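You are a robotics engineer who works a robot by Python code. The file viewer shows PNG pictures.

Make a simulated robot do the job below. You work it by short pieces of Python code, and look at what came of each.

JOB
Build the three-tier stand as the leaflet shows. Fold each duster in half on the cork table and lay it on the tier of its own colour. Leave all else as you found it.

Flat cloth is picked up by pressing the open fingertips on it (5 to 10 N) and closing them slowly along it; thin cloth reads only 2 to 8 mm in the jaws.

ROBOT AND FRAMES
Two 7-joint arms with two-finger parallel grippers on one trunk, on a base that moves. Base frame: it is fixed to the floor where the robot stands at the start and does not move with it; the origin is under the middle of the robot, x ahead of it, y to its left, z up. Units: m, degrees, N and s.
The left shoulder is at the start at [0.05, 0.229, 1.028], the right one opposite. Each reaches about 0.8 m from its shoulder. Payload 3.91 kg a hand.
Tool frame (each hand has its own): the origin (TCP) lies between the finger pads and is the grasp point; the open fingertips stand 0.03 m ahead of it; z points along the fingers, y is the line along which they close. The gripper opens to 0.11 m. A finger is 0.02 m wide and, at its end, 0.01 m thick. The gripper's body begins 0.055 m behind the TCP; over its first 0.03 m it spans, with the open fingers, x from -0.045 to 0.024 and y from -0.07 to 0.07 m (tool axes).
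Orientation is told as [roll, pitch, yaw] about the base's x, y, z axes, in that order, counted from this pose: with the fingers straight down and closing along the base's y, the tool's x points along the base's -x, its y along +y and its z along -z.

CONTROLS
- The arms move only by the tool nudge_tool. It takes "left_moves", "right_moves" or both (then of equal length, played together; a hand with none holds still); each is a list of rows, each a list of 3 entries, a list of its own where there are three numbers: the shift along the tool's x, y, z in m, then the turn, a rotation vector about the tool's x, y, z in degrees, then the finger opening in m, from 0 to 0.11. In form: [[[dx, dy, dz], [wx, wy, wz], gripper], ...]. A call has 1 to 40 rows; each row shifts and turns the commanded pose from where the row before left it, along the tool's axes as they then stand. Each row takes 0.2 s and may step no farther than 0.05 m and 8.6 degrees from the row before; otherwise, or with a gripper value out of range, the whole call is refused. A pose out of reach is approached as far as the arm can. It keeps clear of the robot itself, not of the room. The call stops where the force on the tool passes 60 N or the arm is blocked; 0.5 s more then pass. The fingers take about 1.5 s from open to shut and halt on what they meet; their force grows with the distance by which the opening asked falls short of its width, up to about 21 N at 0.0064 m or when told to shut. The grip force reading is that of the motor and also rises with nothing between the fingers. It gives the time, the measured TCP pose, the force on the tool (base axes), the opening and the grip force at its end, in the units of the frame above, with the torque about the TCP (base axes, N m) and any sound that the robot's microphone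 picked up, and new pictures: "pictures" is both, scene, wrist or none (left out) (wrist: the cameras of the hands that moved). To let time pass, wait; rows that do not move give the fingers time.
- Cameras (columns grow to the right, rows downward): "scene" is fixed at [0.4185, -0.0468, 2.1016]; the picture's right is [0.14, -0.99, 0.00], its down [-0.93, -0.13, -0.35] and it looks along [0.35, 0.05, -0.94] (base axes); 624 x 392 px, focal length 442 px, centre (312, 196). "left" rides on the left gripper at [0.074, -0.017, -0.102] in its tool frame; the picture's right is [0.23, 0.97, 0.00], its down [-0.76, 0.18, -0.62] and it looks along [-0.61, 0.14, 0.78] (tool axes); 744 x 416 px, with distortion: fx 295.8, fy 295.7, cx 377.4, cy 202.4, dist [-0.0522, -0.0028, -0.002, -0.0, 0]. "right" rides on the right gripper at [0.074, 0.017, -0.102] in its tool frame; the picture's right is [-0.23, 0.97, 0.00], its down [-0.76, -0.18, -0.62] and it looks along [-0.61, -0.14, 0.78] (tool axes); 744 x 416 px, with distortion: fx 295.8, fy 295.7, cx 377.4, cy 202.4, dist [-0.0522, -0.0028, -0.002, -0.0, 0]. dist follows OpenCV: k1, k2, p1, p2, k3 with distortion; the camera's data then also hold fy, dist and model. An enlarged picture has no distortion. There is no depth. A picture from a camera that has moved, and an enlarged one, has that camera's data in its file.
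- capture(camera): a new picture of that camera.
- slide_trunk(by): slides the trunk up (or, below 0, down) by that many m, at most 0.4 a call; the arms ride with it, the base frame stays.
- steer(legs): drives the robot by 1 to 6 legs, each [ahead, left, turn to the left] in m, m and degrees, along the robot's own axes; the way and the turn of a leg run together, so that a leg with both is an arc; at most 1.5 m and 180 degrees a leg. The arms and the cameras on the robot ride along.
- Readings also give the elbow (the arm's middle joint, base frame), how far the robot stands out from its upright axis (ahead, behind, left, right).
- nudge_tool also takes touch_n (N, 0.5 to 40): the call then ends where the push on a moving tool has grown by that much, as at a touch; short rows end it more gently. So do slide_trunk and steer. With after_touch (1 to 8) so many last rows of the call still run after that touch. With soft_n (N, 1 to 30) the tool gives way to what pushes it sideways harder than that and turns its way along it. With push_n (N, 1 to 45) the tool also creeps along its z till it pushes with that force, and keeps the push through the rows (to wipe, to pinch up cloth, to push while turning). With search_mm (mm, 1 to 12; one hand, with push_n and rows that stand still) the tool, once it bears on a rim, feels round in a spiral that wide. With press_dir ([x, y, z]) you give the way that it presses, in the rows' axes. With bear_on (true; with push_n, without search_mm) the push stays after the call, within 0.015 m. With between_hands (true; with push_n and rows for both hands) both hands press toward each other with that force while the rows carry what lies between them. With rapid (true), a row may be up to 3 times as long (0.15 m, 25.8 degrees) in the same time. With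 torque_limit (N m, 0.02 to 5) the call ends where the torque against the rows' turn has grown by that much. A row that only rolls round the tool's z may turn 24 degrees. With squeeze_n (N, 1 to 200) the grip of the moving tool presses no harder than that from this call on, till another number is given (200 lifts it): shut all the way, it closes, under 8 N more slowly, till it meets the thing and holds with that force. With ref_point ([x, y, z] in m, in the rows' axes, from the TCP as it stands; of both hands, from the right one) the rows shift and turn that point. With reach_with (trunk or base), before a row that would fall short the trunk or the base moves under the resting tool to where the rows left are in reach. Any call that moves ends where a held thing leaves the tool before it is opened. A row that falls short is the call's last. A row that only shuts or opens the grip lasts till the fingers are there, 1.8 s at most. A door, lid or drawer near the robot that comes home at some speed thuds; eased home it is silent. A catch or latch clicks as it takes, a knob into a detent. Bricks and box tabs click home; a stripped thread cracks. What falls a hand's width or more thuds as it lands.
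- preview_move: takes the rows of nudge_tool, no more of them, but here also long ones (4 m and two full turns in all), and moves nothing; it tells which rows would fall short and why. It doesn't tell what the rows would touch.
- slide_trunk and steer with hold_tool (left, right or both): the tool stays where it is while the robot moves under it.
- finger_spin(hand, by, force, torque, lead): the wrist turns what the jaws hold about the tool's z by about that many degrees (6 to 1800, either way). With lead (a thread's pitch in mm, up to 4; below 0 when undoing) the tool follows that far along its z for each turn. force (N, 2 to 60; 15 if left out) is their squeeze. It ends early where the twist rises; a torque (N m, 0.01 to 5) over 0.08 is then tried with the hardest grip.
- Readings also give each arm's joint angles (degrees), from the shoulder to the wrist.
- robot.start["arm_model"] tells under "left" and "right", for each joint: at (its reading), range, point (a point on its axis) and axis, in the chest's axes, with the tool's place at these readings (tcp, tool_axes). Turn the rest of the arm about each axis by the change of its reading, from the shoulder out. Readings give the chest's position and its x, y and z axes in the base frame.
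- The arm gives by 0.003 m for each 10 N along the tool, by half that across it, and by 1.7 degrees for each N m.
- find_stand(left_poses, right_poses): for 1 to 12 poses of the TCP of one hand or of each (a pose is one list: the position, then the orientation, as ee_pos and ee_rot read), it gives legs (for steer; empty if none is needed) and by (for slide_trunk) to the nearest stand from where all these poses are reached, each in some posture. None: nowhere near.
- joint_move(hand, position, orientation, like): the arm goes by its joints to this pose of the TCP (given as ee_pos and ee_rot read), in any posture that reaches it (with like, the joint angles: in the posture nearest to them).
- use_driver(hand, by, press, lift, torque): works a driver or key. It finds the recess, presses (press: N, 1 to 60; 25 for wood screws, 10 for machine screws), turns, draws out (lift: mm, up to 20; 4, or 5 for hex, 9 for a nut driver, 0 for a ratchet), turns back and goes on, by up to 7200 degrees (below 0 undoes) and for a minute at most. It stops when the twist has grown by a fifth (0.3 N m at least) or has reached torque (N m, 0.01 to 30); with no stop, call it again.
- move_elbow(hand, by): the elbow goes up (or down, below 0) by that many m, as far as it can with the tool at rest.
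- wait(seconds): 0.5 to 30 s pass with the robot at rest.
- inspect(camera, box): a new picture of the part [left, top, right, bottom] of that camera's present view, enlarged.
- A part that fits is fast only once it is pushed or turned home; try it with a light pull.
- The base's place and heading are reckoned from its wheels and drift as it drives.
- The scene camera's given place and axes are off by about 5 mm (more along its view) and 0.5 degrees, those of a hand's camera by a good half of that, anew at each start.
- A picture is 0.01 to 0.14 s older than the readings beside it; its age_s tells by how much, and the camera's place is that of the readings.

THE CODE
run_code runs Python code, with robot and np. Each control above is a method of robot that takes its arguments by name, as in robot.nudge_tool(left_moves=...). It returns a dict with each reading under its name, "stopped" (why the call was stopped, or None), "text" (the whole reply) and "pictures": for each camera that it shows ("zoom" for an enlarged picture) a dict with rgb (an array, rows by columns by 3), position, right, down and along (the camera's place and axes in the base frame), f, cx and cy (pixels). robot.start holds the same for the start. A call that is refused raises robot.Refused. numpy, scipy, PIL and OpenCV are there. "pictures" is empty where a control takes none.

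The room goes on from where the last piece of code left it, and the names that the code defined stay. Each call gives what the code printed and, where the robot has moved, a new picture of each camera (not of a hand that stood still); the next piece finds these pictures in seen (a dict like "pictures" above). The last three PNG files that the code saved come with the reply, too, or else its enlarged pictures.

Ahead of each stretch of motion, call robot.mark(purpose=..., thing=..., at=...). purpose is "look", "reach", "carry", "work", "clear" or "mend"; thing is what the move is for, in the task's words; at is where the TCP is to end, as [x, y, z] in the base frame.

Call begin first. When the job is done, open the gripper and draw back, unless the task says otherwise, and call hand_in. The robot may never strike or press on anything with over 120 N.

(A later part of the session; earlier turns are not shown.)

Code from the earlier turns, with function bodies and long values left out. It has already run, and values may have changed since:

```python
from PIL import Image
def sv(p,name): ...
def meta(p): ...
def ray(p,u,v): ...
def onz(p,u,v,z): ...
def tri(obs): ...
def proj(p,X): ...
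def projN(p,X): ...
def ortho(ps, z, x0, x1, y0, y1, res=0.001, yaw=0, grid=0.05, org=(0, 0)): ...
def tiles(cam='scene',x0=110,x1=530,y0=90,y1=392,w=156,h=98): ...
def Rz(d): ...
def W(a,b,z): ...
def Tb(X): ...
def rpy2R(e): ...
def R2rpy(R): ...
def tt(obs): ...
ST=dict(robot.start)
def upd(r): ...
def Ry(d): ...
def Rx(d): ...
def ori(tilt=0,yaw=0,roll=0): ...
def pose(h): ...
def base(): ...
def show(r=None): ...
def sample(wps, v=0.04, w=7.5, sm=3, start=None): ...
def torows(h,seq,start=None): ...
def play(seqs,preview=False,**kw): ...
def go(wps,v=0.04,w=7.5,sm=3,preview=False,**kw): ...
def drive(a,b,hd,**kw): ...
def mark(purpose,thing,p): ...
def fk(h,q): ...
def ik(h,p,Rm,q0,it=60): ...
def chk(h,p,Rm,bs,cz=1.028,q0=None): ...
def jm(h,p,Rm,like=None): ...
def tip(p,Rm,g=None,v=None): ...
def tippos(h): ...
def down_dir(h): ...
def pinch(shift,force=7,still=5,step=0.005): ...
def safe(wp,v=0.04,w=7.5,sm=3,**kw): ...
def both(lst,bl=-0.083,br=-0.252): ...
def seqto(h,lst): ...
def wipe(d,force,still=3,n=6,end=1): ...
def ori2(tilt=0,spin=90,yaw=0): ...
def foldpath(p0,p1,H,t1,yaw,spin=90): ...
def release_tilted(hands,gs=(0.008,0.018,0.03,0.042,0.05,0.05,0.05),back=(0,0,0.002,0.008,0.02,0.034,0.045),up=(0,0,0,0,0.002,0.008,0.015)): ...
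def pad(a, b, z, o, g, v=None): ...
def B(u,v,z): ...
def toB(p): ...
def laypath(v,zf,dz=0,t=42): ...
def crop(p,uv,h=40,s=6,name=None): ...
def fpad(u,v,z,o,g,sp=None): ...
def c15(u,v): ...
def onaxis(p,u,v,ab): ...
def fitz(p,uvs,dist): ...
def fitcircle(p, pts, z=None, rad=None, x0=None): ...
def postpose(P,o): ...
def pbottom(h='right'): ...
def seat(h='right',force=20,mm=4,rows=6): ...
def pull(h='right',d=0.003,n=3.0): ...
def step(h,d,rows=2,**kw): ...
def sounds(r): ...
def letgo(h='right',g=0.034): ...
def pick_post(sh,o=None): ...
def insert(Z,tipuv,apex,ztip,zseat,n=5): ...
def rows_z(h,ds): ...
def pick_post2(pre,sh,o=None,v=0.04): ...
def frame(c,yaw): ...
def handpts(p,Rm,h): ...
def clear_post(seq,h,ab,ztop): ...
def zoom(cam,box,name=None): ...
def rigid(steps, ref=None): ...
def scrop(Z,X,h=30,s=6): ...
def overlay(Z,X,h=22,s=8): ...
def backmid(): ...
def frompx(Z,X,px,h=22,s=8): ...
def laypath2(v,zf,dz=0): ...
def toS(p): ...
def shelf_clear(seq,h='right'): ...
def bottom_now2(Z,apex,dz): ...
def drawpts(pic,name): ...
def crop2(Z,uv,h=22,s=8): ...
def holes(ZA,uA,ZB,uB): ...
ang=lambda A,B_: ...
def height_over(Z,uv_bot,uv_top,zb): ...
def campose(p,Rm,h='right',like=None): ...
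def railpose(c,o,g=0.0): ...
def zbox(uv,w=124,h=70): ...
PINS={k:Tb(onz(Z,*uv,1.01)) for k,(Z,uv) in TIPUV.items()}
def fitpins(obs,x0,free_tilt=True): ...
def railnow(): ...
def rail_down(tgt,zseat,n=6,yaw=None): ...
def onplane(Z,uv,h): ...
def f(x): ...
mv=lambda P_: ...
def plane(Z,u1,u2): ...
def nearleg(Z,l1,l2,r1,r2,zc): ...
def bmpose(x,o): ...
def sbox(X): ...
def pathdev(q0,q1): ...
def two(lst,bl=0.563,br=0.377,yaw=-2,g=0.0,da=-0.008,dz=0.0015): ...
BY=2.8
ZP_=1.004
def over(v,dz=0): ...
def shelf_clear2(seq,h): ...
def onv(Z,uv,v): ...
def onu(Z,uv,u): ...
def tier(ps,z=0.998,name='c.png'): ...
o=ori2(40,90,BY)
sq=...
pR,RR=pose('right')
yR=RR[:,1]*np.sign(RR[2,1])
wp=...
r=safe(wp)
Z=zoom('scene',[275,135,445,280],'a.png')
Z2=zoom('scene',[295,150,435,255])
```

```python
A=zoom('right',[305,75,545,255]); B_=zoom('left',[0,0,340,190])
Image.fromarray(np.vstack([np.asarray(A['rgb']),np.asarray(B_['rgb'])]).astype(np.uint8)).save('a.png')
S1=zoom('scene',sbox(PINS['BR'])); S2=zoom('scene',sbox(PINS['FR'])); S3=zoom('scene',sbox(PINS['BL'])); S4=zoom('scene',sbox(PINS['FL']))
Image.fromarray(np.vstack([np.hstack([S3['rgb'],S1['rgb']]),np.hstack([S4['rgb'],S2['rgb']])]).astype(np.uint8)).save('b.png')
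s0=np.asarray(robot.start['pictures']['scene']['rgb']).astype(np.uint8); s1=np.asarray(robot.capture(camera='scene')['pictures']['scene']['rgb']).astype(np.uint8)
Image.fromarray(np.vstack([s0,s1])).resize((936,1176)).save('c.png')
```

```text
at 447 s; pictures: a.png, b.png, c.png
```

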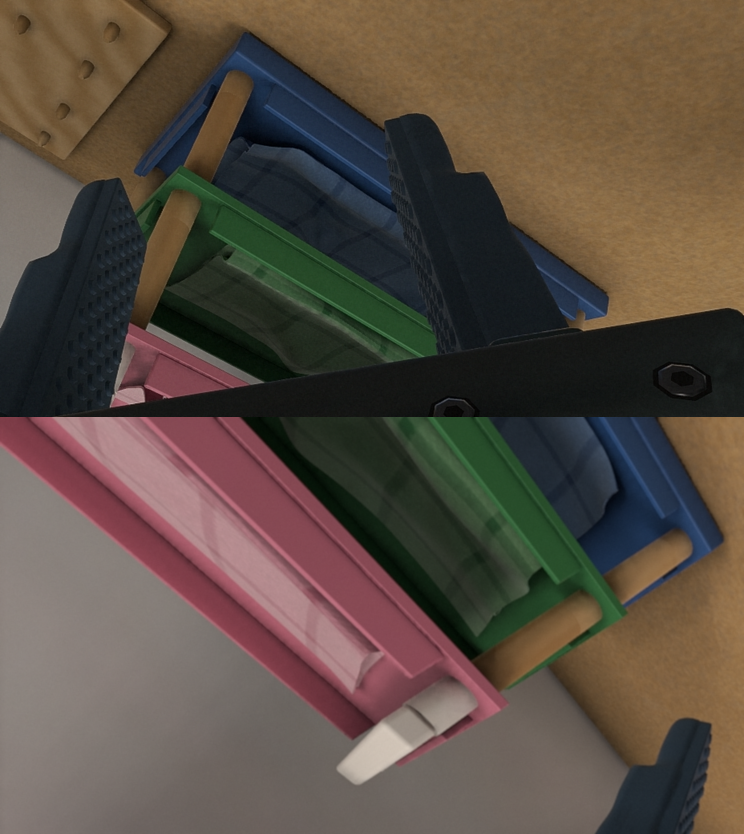

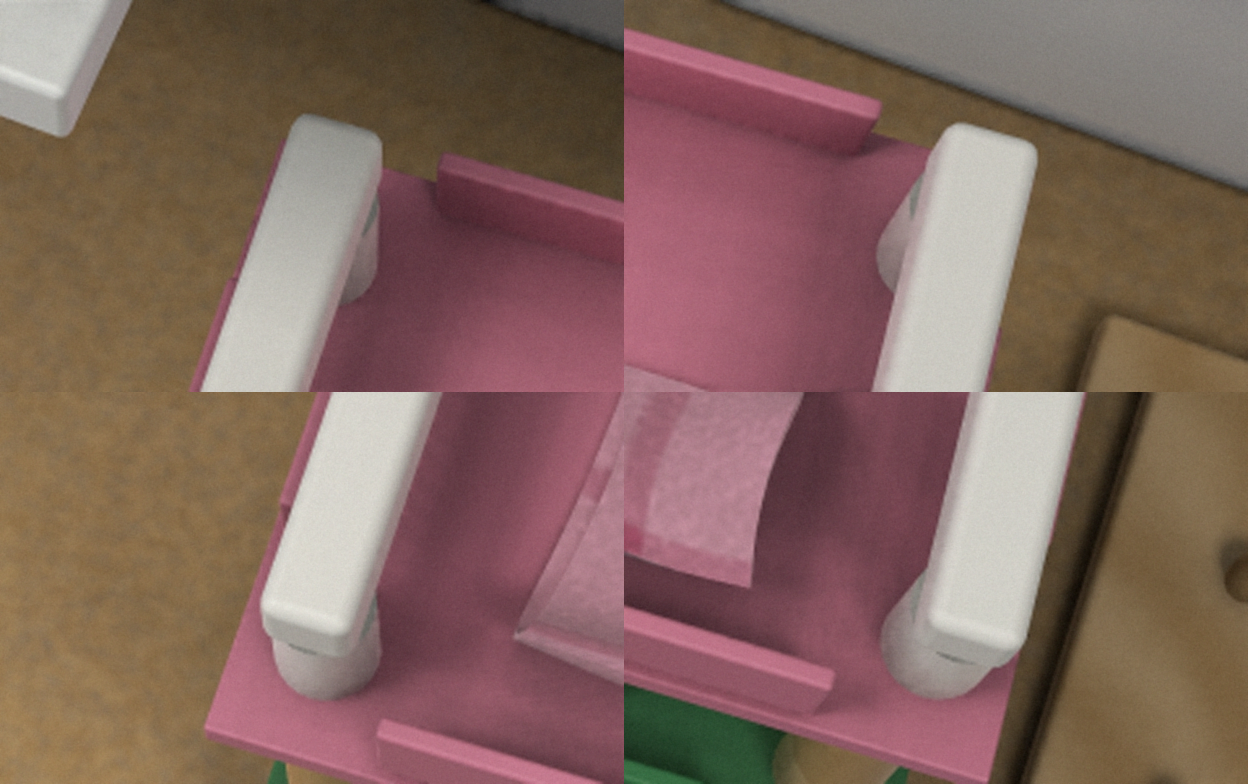

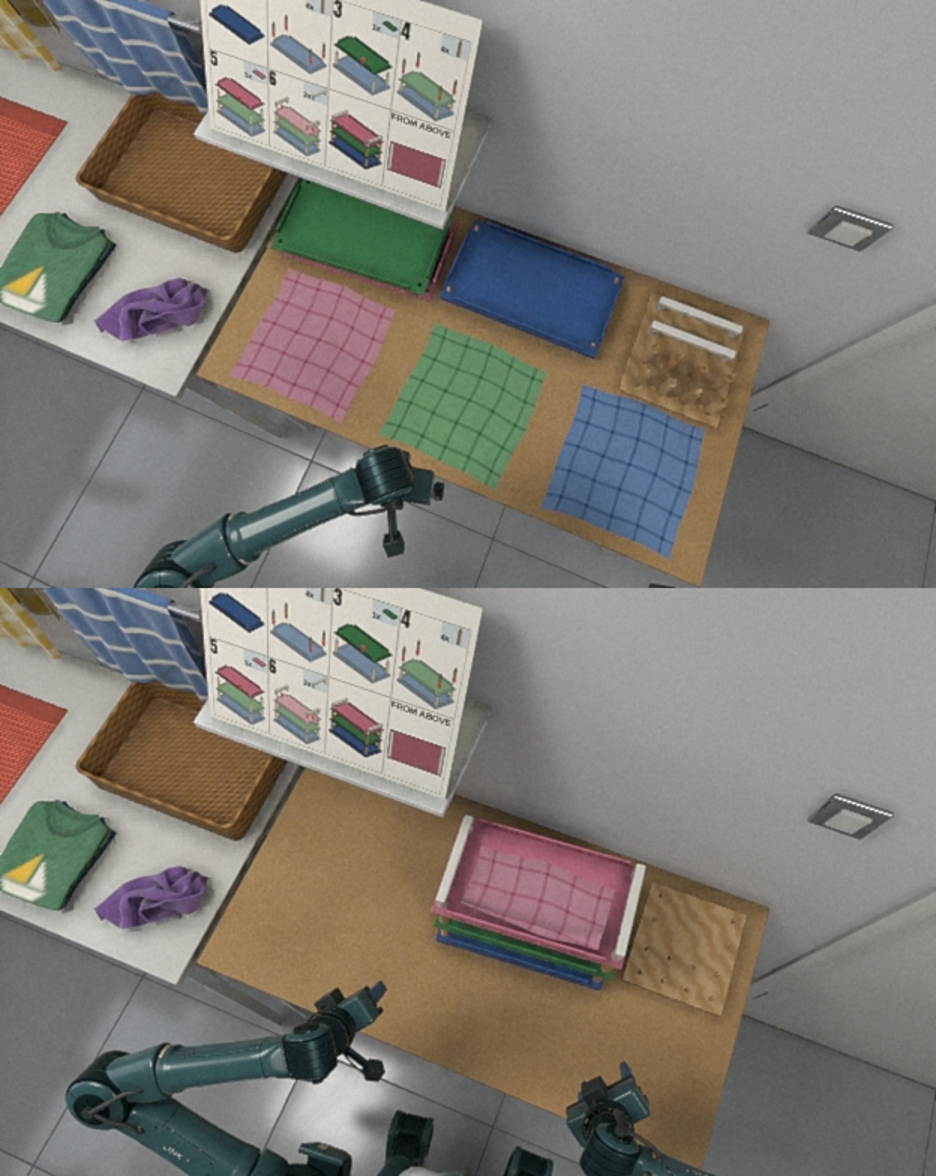

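```python
arcs={'FR':(S2,[(881-624,248),(885-624,272),(899-624,292),(920-624,304),(940-624,306),(965-624,299)]),
      'BR':(S1,[(877-624,258),(881-624,277),(893-624,291),(882-624,238)]),
      'FL':(S4,[(274,262),(281,284),(300,301),(327,307),(355,300),(374,282),(381,258)]),
      'BL':(S3,[(377,252),(373,275),(360,294),(342,304)])}
for k,(Z_,pts) in arcs.items():
    out=[]
    for zb in(0.992,0.996,1.000):
        x,e=fitcircle(Z_,pts,z=zb,rad=0.009,x0=[*PINS[k][:2],0.009]); out.append(((x[:2]-PINS[k][:2])*1000).round(1))
    print(k,out)
# bar tops: silhouette corner to corner
print('left',fitz(S3,[(338,120),(338,120)],0)[0] if False else '')
for z in(1.03,1.035):
    print(z,'left bar',np.linalg.norm(Tb(onz(S3,340,120,z))-Tb(onz(S4,305,617-392,z))),'right bar',np.linalg.norm(Tb(onz(S1,993-624,129,z))-Tb(onz(S2,976-624,633-392,z))))
```

```text
FR [array([ 1.6, -1. ]), array([ 0.3, -0.6]), array([-0.9, -0.1])]
BR [array([ 1.6, -1.7]), array([-0.2, -1.3]), array([-2.1, -0.9])]
FL [array([ 1.2, -0.2]), array([ 0.1, -0.9]), array([-1.1, -1.5])]
BL [array([1.4, 0.1]), array([-0.4, -0.6]), array([-2.1, -1.3])]
left 
1.03 left bar 0.16906232962238707 right bar 0.16930757968981017
1.035 left bar 0.16827349829716143 right bar 0.16851760404736052
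at 447 s; pictures: none, as the robot has not moved
```

Request:
hand_in()

```text
Handed in.
```

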